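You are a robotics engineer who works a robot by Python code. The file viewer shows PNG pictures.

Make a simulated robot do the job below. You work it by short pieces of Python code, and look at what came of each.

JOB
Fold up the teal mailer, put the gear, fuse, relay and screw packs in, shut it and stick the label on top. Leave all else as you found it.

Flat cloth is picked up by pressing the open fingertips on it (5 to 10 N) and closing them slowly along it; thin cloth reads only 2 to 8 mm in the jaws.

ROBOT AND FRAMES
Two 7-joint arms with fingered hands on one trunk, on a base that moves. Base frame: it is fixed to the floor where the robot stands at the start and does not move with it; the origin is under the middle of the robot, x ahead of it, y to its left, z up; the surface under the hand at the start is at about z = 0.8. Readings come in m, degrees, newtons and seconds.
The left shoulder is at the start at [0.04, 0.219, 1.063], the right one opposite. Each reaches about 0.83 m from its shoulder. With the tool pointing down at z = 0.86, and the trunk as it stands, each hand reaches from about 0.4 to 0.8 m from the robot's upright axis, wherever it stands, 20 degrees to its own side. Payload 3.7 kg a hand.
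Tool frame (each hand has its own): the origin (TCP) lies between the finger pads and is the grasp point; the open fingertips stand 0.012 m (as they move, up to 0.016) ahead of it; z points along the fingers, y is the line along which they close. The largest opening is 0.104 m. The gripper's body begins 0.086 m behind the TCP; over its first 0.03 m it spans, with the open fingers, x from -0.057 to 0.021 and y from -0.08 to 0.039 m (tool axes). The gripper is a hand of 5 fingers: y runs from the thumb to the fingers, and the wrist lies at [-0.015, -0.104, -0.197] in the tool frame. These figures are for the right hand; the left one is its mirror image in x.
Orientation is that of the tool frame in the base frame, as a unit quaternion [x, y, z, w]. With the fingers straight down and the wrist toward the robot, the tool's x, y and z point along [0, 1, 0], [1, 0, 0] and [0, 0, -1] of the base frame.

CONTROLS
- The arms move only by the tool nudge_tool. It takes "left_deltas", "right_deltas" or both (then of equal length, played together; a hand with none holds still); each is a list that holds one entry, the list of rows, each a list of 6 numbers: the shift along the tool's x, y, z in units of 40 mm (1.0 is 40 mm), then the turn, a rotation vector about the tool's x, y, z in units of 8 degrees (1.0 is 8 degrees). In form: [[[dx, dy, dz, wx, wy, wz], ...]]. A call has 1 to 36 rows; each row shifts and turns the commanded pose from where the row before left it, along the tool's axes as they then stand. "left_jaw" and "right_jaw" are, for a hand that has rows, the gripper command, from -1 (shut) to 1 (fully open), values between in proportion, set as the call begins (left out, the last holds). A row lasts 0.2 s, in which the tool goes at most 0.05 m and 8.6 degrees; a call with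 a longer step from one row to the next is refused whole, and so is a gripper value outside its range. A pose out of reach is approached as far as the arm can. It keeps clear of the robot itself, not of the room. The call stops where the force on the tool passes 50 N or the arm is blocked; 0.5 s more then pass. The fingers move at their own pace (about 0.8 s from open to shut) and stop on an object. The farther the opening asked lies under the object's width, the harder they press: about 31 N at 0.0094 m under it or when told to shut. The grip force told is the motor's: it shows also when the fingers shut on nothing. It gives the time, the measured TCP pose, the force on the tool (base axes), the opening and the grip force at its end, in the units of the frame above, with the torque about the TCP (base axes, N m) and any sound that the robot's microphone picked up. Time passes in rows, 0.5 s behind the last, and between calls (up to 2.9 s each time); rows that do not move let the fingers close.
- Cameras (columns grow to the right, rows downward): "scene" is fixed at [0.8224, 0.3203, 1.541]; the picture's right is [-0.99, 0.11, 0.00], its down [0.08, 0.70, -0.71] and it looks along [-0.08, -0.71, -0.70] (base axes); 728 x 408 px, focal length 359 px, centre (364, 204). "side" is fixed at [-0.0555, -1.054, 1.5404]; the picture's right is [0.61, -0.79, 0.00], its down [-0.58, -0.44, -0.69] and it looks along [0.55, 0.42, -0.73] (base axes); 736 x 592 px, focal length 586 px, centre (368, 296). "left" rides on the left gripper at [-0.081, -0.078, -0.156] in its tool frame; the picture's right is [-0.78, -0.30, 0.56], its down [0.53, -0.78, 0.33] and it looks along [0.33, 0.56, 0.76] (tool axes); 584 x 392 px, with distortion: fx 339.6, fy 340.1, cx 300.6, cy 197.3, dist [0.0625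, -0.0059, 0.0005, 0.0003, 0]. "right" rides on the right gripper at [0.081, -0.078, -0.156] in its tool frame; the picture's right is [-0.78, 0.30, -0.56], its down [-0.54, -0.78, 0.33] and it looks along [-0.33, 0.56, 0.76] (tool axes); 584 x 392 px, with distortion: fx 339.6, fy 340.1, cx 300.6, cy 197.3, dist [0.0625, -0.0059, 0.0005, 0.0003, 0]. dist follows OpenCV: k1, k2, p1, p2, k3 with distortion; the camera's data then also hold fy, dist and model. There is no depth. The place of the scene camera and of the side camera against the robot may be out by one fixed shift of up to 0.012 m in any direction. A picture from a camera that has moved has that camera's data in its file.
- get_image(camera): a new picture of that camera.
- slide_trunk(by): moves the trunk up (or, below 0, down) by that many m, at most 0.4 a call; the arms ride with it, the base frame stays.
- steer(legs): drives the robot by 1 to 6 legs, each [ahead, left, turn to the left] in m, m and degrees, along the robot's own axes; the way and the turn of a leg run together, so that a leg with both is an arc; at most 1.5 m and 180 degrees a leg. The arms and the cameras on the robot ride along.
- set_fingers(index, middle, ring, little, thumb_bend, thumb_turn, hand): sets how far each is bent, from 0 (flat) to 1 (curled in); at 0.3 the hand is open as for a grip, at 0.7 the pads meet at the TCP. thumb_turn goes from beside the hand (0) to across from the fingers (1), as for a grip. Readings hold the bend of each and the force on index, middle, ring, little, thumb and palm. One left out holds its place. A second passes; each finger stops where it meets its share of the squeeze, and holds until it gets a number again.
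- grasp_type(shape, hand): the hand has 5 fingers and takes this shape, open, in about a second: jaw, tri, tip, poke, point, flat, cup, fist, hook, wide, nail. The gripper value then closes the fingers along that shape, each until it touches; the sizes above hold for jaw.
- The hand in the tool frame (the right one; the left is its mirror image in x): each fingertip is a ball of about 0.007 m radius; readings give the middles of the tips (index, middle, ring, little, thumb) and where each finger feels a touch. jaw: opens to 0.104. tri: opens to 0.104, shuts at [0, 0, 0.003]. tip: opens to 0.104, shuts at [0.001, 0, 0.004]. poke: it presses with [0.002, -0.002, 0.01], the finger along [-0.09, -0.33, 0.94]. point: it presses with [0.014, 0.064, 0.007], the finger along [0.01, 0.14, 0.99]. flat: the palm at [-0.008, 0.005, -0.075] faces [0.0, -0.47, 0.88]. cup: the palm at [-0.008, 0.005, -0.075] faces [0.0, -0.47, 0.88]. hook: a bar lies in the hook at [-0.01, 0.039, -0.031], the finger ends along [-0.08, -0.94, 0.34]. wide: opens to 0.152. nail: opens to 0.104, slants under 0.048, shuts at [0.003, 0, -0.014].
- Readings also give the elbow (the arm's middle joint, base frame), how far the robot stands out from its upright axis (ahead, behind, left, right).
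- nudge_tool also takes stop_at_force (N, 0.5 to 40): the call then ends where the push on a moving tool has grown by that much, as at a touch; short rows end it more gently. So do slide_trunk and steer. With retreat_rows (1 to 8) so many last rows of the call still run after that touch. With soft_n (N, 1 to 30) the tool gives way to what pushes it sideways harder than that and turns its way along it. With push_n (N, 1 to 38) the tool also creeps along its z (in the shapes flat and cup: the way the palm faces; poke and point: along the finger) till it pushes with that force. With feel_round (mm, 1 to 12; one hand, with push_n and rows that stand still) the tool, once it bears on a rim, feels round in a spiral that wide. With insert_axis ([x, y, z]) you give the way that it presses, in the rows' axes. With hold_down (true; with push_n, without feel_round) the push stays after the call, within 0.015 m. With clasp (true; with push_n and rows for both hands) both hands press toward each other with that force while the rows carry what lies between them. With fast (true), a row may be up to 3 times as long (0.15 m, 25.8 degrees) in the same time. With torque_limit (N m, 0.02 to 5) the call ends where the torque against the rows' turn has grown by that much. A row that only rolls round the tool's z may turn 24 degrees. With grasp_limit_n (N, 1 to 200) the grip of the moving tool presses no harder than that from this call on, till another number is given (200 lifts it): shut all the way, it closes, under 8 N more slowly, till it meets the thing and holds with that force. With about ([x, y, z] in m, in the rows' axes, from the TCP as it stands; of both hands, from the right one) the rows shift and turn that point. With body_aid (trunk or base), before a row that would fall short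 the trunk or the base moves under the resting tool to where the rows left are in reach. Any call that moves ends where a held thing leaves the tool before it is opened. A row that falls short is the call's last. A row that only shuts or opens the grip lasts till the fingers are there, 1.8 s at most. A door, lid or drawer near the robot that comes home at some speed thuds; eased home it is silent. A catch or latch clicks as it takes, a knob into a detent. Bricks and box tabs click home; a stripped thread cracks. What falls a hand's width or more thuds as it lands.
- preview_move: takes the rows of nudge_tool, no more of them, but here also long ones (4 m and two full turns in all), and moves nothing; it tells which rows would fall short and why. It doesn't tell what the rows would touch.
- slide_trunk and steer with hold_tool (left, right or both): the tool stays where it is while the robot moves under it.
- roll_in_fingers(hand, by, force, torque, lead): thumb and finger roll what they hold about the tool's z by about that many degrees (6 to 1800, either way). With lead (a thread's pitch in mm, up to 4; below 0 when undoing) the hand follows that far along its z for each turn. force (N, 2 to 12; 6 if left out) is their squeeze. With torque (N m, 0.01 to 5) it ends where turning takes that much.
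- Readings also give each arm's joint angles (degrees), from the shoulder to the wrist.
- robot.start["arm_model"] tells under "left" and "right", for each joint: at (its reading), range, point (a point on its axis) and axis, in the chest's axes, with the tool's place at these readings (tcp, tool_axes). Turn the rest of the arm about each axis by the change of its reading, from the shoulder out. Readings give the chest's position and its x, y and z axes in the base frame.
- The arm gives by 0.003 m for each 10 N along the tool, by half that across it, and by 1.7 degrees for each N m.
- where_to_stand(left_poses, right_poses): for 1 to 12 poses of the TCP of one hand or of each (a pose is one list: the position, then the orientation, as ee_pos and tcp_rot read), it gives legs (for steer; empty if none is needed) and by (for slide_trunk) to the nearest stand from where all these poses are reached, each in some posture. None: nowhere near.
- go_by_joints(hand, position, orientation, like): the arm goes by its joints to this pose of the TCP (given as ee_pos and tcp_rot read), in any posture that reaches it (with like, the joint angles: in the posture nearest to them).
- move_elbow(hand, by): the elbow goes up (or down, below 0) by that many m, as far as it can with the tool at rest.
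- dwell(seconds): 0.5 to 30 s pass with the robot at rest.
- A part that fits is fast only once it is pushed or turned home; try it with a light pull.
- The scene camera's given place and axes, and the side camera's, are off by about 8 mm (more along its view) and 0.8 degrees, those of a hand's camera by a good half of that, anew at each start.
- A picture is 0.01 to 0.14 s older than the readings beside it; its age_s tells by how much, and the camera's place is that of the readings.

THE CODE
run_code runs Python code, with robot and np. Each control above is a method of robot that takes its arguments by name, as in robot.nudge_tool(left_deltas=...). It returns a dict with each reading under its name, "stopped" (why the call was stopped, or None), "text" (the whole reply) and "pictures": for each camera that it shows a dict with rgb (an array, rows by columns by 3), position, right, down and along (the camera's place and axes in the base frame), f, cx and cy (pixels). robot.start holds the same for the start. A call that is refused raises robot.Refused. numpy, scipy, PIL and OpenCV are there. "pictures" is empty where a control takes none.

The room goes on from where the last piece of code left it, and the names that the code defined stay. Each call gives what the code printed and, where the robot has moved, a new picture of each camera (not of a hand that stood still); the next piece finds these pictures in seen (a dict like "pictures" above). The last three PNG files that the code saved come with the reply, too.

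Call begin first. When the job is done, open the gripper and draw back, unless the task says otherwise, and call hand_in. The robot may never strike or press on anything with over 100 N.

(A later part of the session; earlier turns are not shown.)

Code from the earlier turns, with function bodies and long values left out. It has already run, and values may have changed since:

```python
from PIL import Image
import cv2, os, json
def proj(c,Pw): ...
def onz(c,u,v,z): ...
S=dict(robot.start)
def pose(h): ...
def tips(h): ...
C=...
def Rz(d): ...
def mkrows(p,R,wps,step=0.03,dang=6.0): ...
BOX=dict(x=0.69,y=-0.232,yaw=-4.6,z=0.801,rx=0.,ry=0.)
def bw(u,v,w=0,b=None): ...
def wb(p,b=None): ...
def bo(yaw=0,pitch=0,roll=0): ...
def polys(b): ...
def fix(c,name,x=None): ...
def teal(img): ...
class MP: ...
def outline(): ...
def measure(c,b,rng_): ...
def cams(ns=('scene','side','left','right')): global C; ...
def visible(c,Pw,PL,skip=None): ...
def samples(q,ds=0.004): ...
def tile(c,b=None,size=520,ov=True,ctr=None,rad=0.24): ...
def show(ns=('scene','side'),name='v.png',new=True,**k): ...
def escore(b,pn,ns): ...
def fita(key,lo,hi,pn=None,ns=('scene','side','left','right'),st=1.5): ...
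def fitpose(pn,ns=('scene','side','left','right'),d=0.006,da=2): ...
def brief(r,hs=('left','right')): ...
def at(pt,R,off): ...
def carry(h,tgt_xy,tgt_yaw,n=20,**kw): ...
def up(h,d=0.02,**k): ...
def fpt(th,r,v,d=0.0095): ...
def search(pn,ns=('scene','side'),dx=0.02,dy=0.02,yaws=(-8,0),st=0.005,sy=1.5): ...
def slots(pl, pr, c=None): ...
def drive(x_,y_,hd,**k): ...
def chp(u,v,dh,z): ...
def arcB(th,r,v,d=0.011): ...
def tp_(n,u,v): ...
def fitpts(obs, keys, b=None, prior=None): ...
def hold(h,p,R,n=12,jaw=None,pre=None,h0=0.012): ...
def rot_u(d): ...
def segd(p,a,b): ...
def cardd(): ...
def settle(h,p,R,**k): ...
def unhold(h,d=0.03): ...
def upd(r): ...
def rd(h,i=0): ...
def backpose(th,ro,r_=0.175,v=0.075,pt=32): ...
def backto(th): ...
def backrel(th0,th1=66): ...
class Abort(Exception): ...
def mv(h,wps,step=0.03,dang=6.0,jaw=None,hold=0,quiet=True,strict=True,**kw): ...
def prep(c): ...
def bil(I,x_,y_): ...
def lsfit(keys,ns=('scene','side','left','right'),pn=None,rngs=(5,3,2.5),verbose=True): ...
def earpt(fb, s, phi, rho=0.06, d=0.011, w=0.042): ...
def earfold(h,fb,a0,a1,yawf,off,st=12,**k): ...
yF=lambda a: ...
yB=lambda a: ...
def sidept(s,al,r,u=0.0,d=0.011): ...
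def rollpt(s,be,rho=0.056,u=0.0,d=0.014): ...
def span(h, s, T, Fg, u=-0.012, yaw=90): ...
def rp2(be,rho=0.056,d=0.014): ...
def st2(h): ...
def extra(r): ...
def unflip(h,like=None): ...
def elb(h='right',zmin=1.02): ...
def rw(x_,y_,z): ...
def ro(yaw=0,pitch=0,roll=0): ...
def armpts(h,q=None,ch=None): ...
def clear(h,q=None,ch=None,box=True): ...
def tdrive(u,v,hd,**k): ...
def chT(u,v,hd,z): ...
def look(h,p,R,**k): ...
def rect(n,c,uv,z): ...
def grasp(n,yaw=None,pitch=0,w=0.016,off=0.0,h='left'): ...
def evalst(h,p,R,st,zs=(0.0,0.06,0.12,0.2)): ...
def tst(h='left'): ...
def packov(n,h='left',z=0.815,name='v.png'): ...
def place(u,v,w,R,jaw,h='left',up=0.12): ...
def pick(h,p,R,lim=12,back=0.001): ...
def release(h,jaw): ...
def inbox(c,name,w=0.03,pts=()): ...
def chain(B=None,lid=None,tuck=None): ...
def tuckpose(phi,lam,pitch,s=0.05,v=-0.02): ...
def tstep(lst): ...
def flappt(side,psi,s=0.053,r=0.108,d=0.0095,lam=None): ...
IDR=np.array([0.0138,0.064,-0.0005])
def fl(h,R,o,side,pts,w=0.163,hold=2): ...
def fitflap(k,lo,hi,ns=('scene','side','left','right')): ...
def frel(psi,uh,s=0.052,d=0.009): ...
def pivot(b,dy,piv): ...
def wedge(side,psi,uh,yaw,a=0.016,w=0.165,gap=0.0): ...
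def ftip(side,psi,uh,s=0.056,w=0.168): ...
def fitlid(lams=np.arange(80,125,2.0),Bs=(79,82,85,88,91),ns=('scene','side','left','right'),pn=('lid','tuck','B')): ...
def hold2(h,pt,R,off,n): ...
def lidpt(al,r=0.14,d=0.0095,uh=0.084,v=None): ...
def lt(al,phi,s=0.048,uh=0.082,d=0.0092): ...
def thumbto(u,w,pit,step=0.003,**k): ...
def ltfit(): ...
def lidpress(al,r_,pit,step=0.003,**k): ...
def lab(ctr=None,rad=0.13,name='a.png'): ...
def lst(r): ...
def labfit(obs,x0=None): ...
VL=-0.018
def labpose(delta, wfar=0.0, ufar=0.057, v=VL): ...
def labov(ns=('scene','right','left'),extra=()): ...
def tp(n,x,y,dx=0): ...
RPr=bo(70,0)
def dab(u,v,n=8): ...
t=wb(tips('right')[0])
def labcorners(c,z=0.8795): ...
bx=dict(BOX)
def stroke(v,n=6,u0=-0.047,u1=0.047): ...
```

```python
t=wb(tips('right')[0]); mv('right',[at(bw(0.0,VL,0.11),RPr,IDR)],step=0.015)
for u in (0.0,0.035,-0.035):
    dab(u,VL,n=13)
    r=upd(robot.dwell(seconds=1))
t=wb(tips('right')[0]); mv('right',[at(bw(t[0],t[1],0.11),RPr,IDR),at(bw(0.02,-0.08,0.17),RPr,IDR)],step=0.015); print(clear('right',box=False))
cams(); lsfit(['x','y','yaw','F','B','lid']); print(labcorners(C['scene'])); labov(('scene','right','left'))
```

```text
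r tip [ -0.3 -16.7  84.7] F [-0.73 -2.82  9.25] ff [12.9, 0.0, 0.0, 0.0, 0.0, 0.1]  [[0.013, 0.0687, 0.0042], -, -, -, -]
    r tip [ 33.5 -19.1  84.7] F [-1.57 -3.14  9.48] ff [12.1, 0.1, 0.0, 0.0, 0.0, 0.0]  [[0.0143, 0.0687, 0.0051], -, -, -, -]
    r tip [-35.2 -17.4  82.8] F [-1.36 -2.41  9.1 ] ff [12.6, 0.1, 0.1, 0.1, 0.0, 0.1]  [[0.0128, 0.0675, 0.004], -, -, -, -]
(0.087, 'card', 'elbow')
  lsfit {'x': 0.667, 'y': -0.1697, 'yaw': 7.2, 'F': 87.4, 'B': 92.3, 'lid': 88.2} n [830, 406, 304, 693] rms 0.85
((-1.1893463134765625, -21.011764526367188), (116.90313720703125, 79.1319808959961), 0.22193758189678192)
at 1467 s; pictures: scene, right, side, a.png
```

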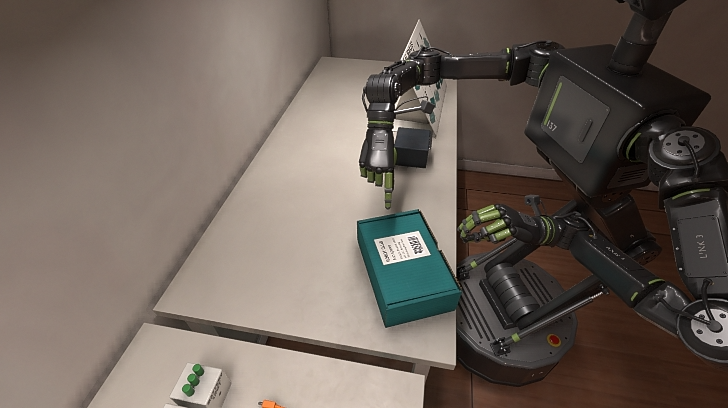

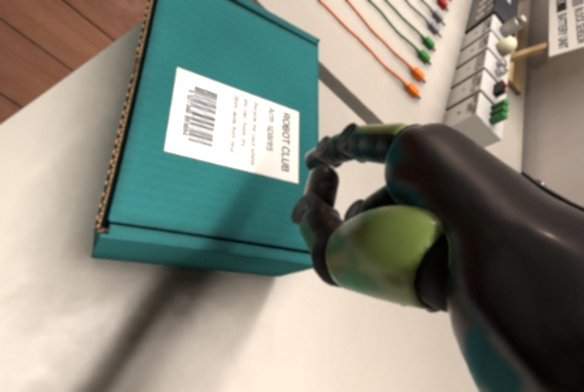

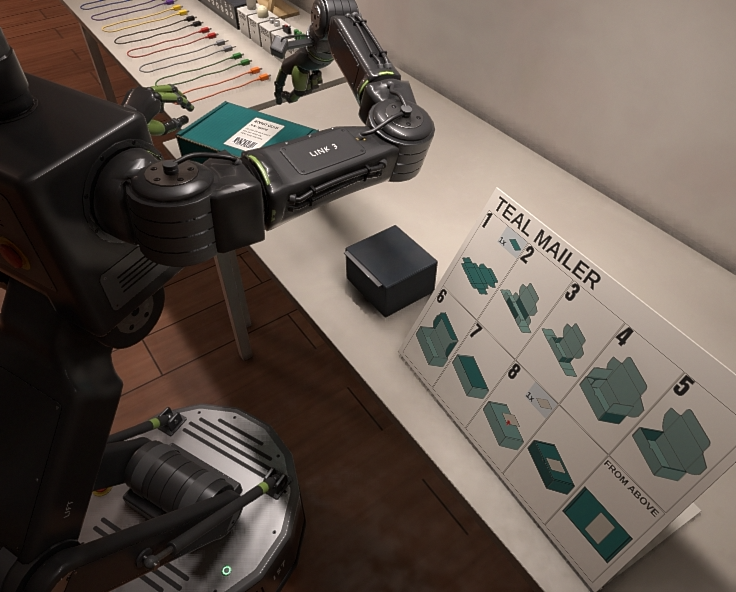

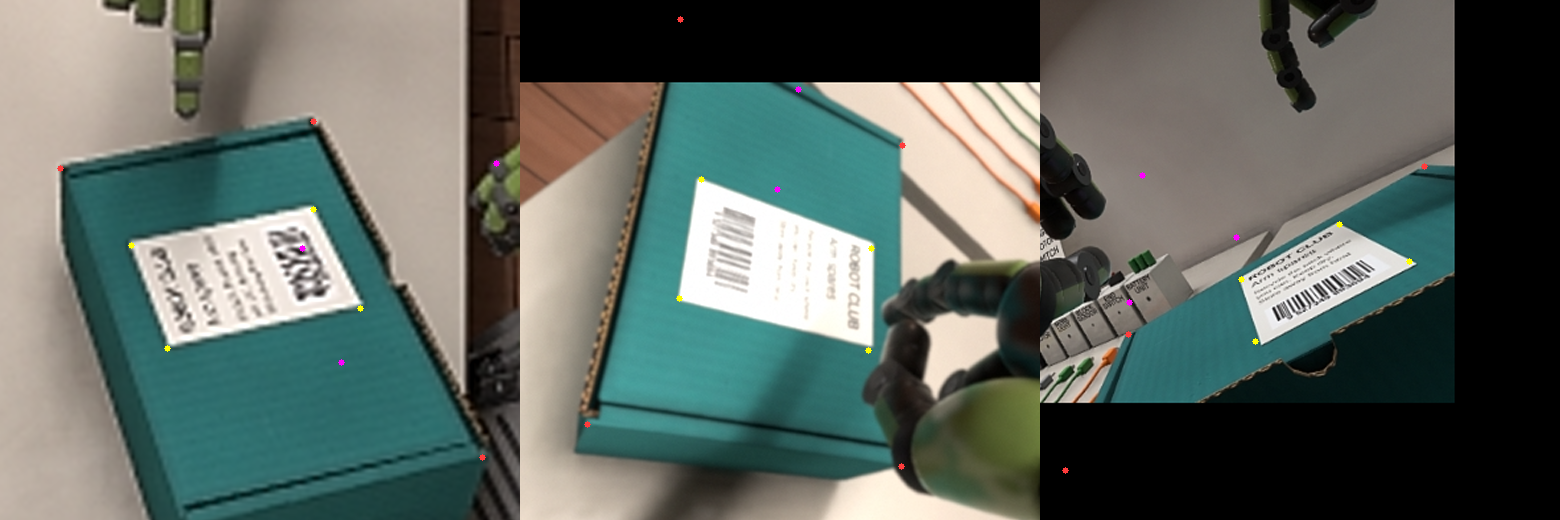

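```python
r=upd(robot.slide_trunk(by=0.10)); print(r['stopped'],clear('right',box=False))
r=upd(robot.steer(legs=[[-0.30,0,0]])); print(r['stopped'],r['robot x, y, heading'],clear('right',box=False))
r=upd(robot.grasp_type(shape='jaw',hand='right')); r=upd(robot.grasp_type(shape='jaw',hand='left'))
r=upd(robot.nudge_tool(left_deltas=[[[0]*6]*4],right_deltas=[[[0]*6]*4],left_jaw=1,right_jaw=1,grasp_limit_n=200))
r=upd(robot.dwell(seconds=15)); print(r.get('heard'),S['left_width'],S['right_width'],wb(pose('left')[0]).round(2),wb(pose('right')[0]).round(2))
cams()
st0=robot.start['pictures']
Image.fromarray(np.vstack([np.asarray(st0['scene']['rgb']),np.asarray(C['scene']['rgb'])]).astype(np.uint8)).resize((1092,1224),Image.BICUBIC).save('a.png')
Image.fromarray(np.hstack([np.asarray(st0['side']['rgb']),np.asarray(C['side']['rgb'])]).astype(np.uint8)).save('b.png')
Image.fromarray(np.hstack([tile(C['scene'],size=600,ov=False,rad=0.17),tile(C['side'],size=600,ov=False,rad=0.17)])).save('c.png')
```

```text
None (0.139, 'card', 'elbow')
None [-0.1464, -0.3917, 7.3] (0.255, 'printer', 'thumb')
None 0.0979 0.0952 [-0.42  0.05  0.27] [-0.29 -0.14  0.26]
at 1489 s; pictures: scene, right, left, side, a.png, b.png, c.png
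```

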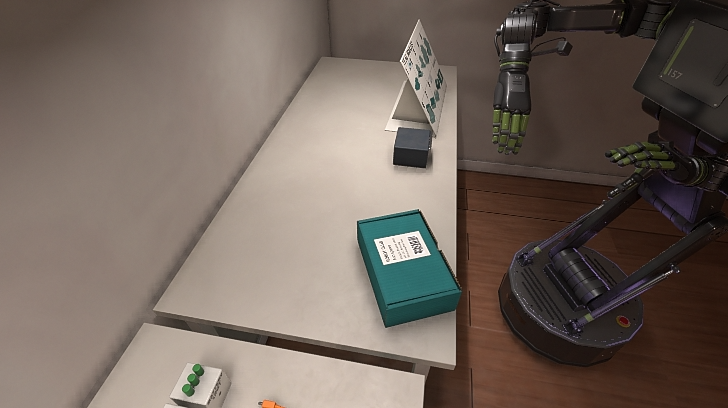

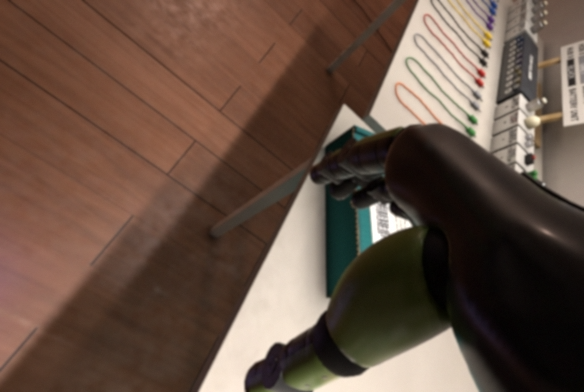

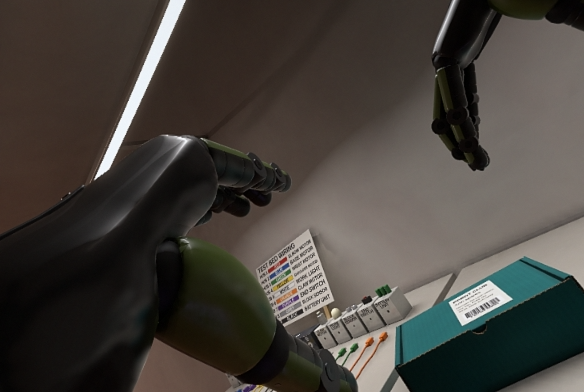

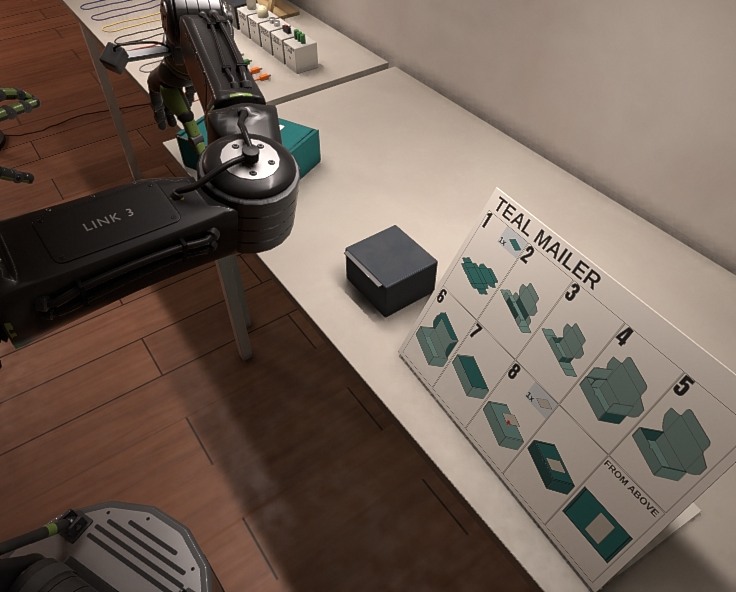

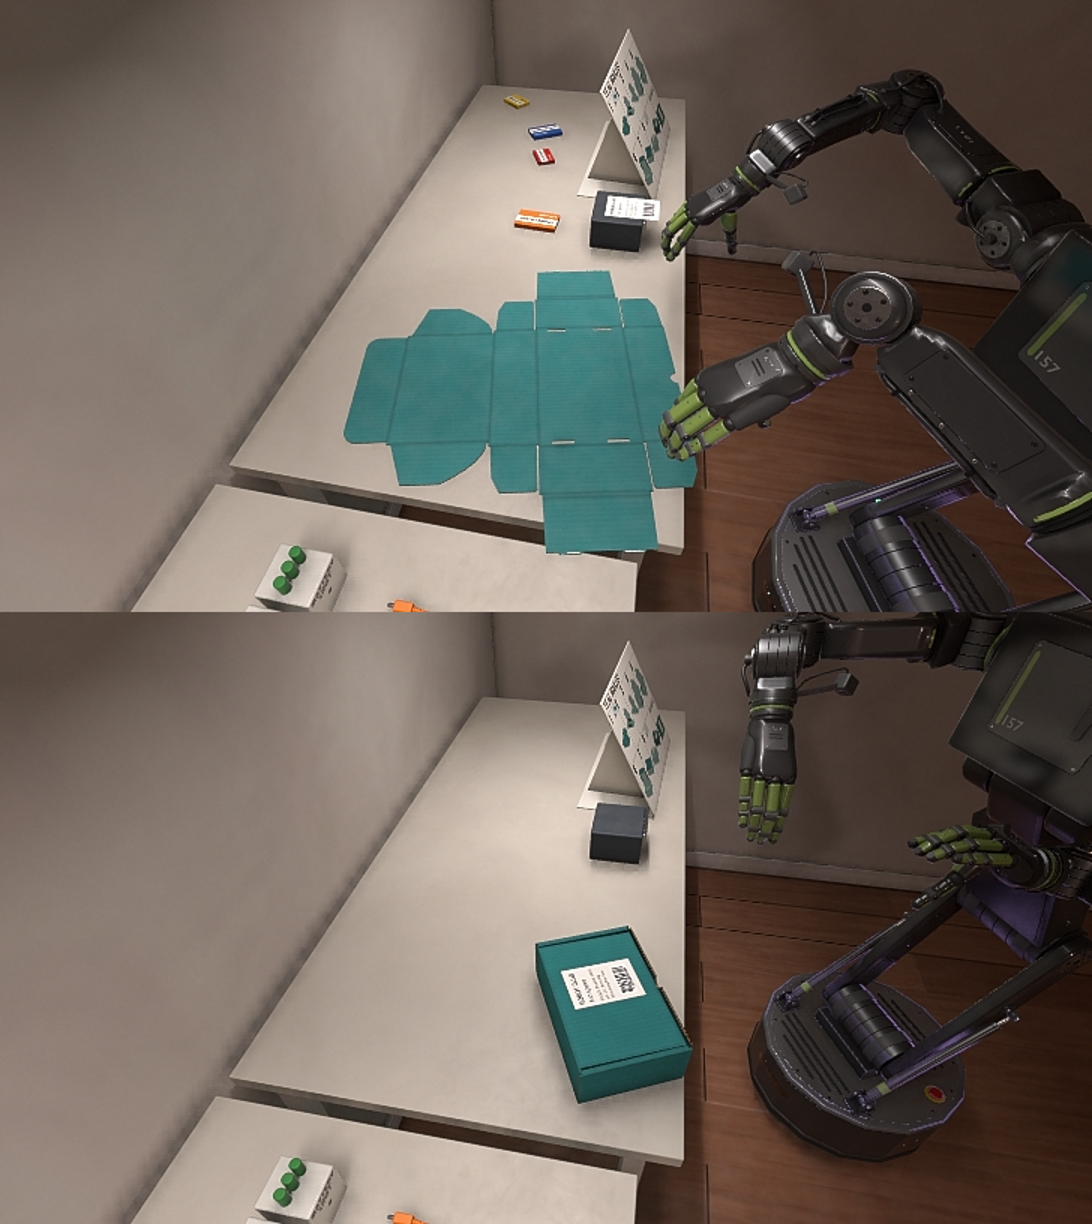

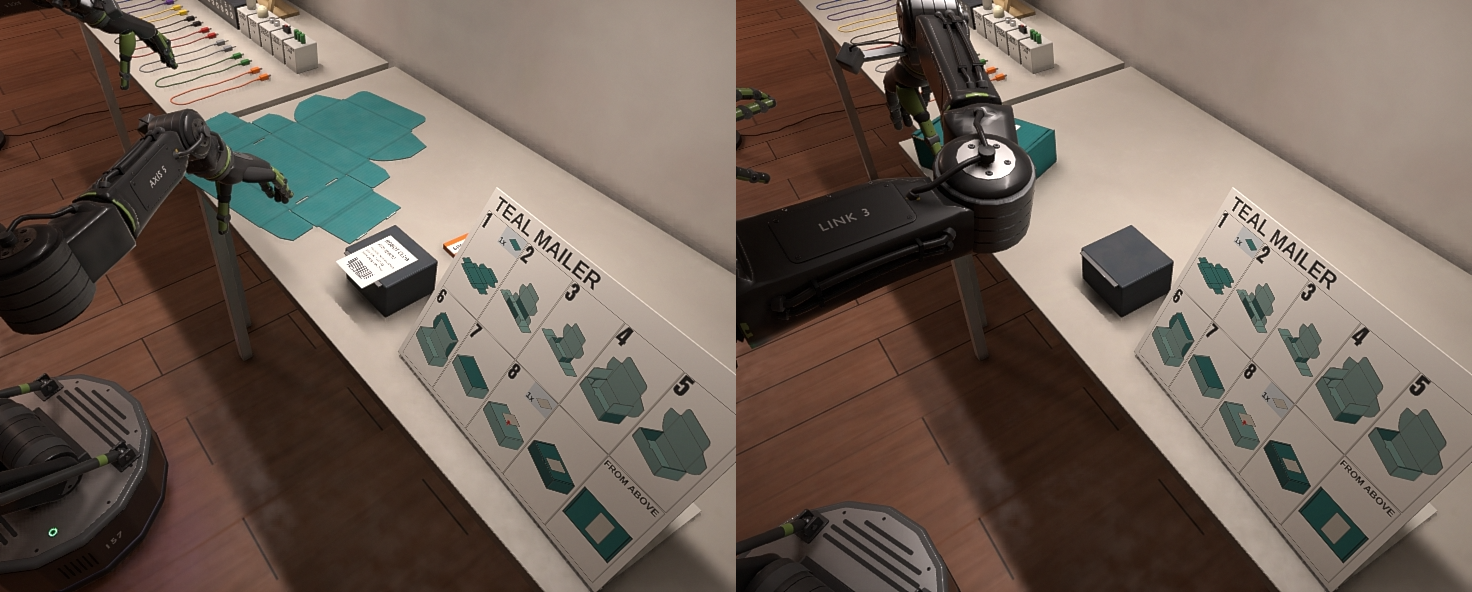

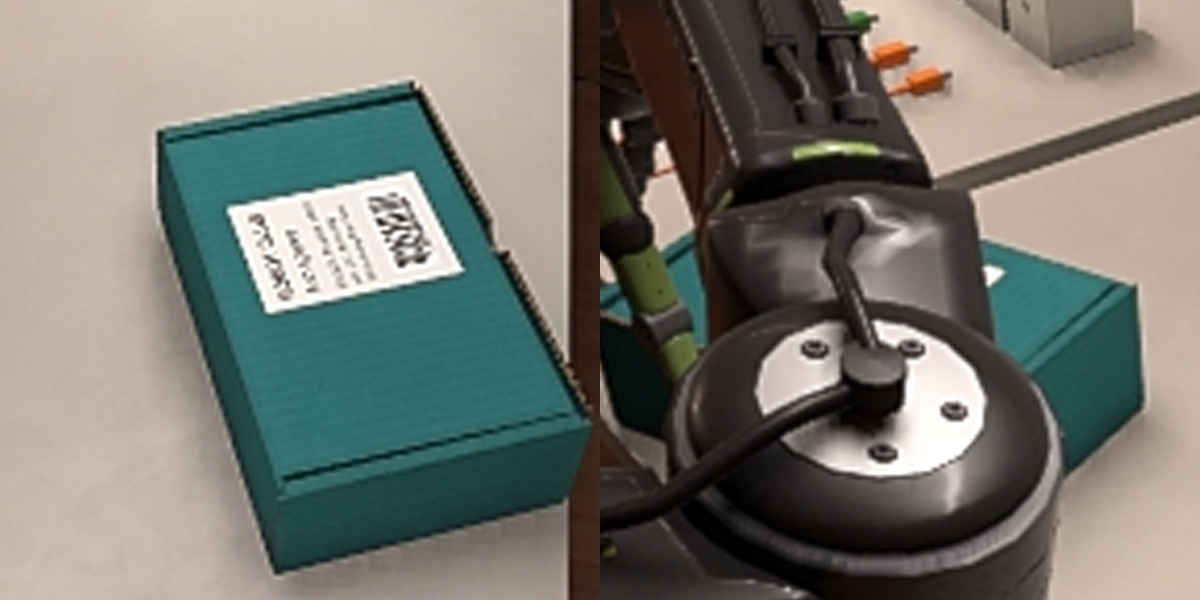

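Request:
hand_in()

```text
Handed in.
```

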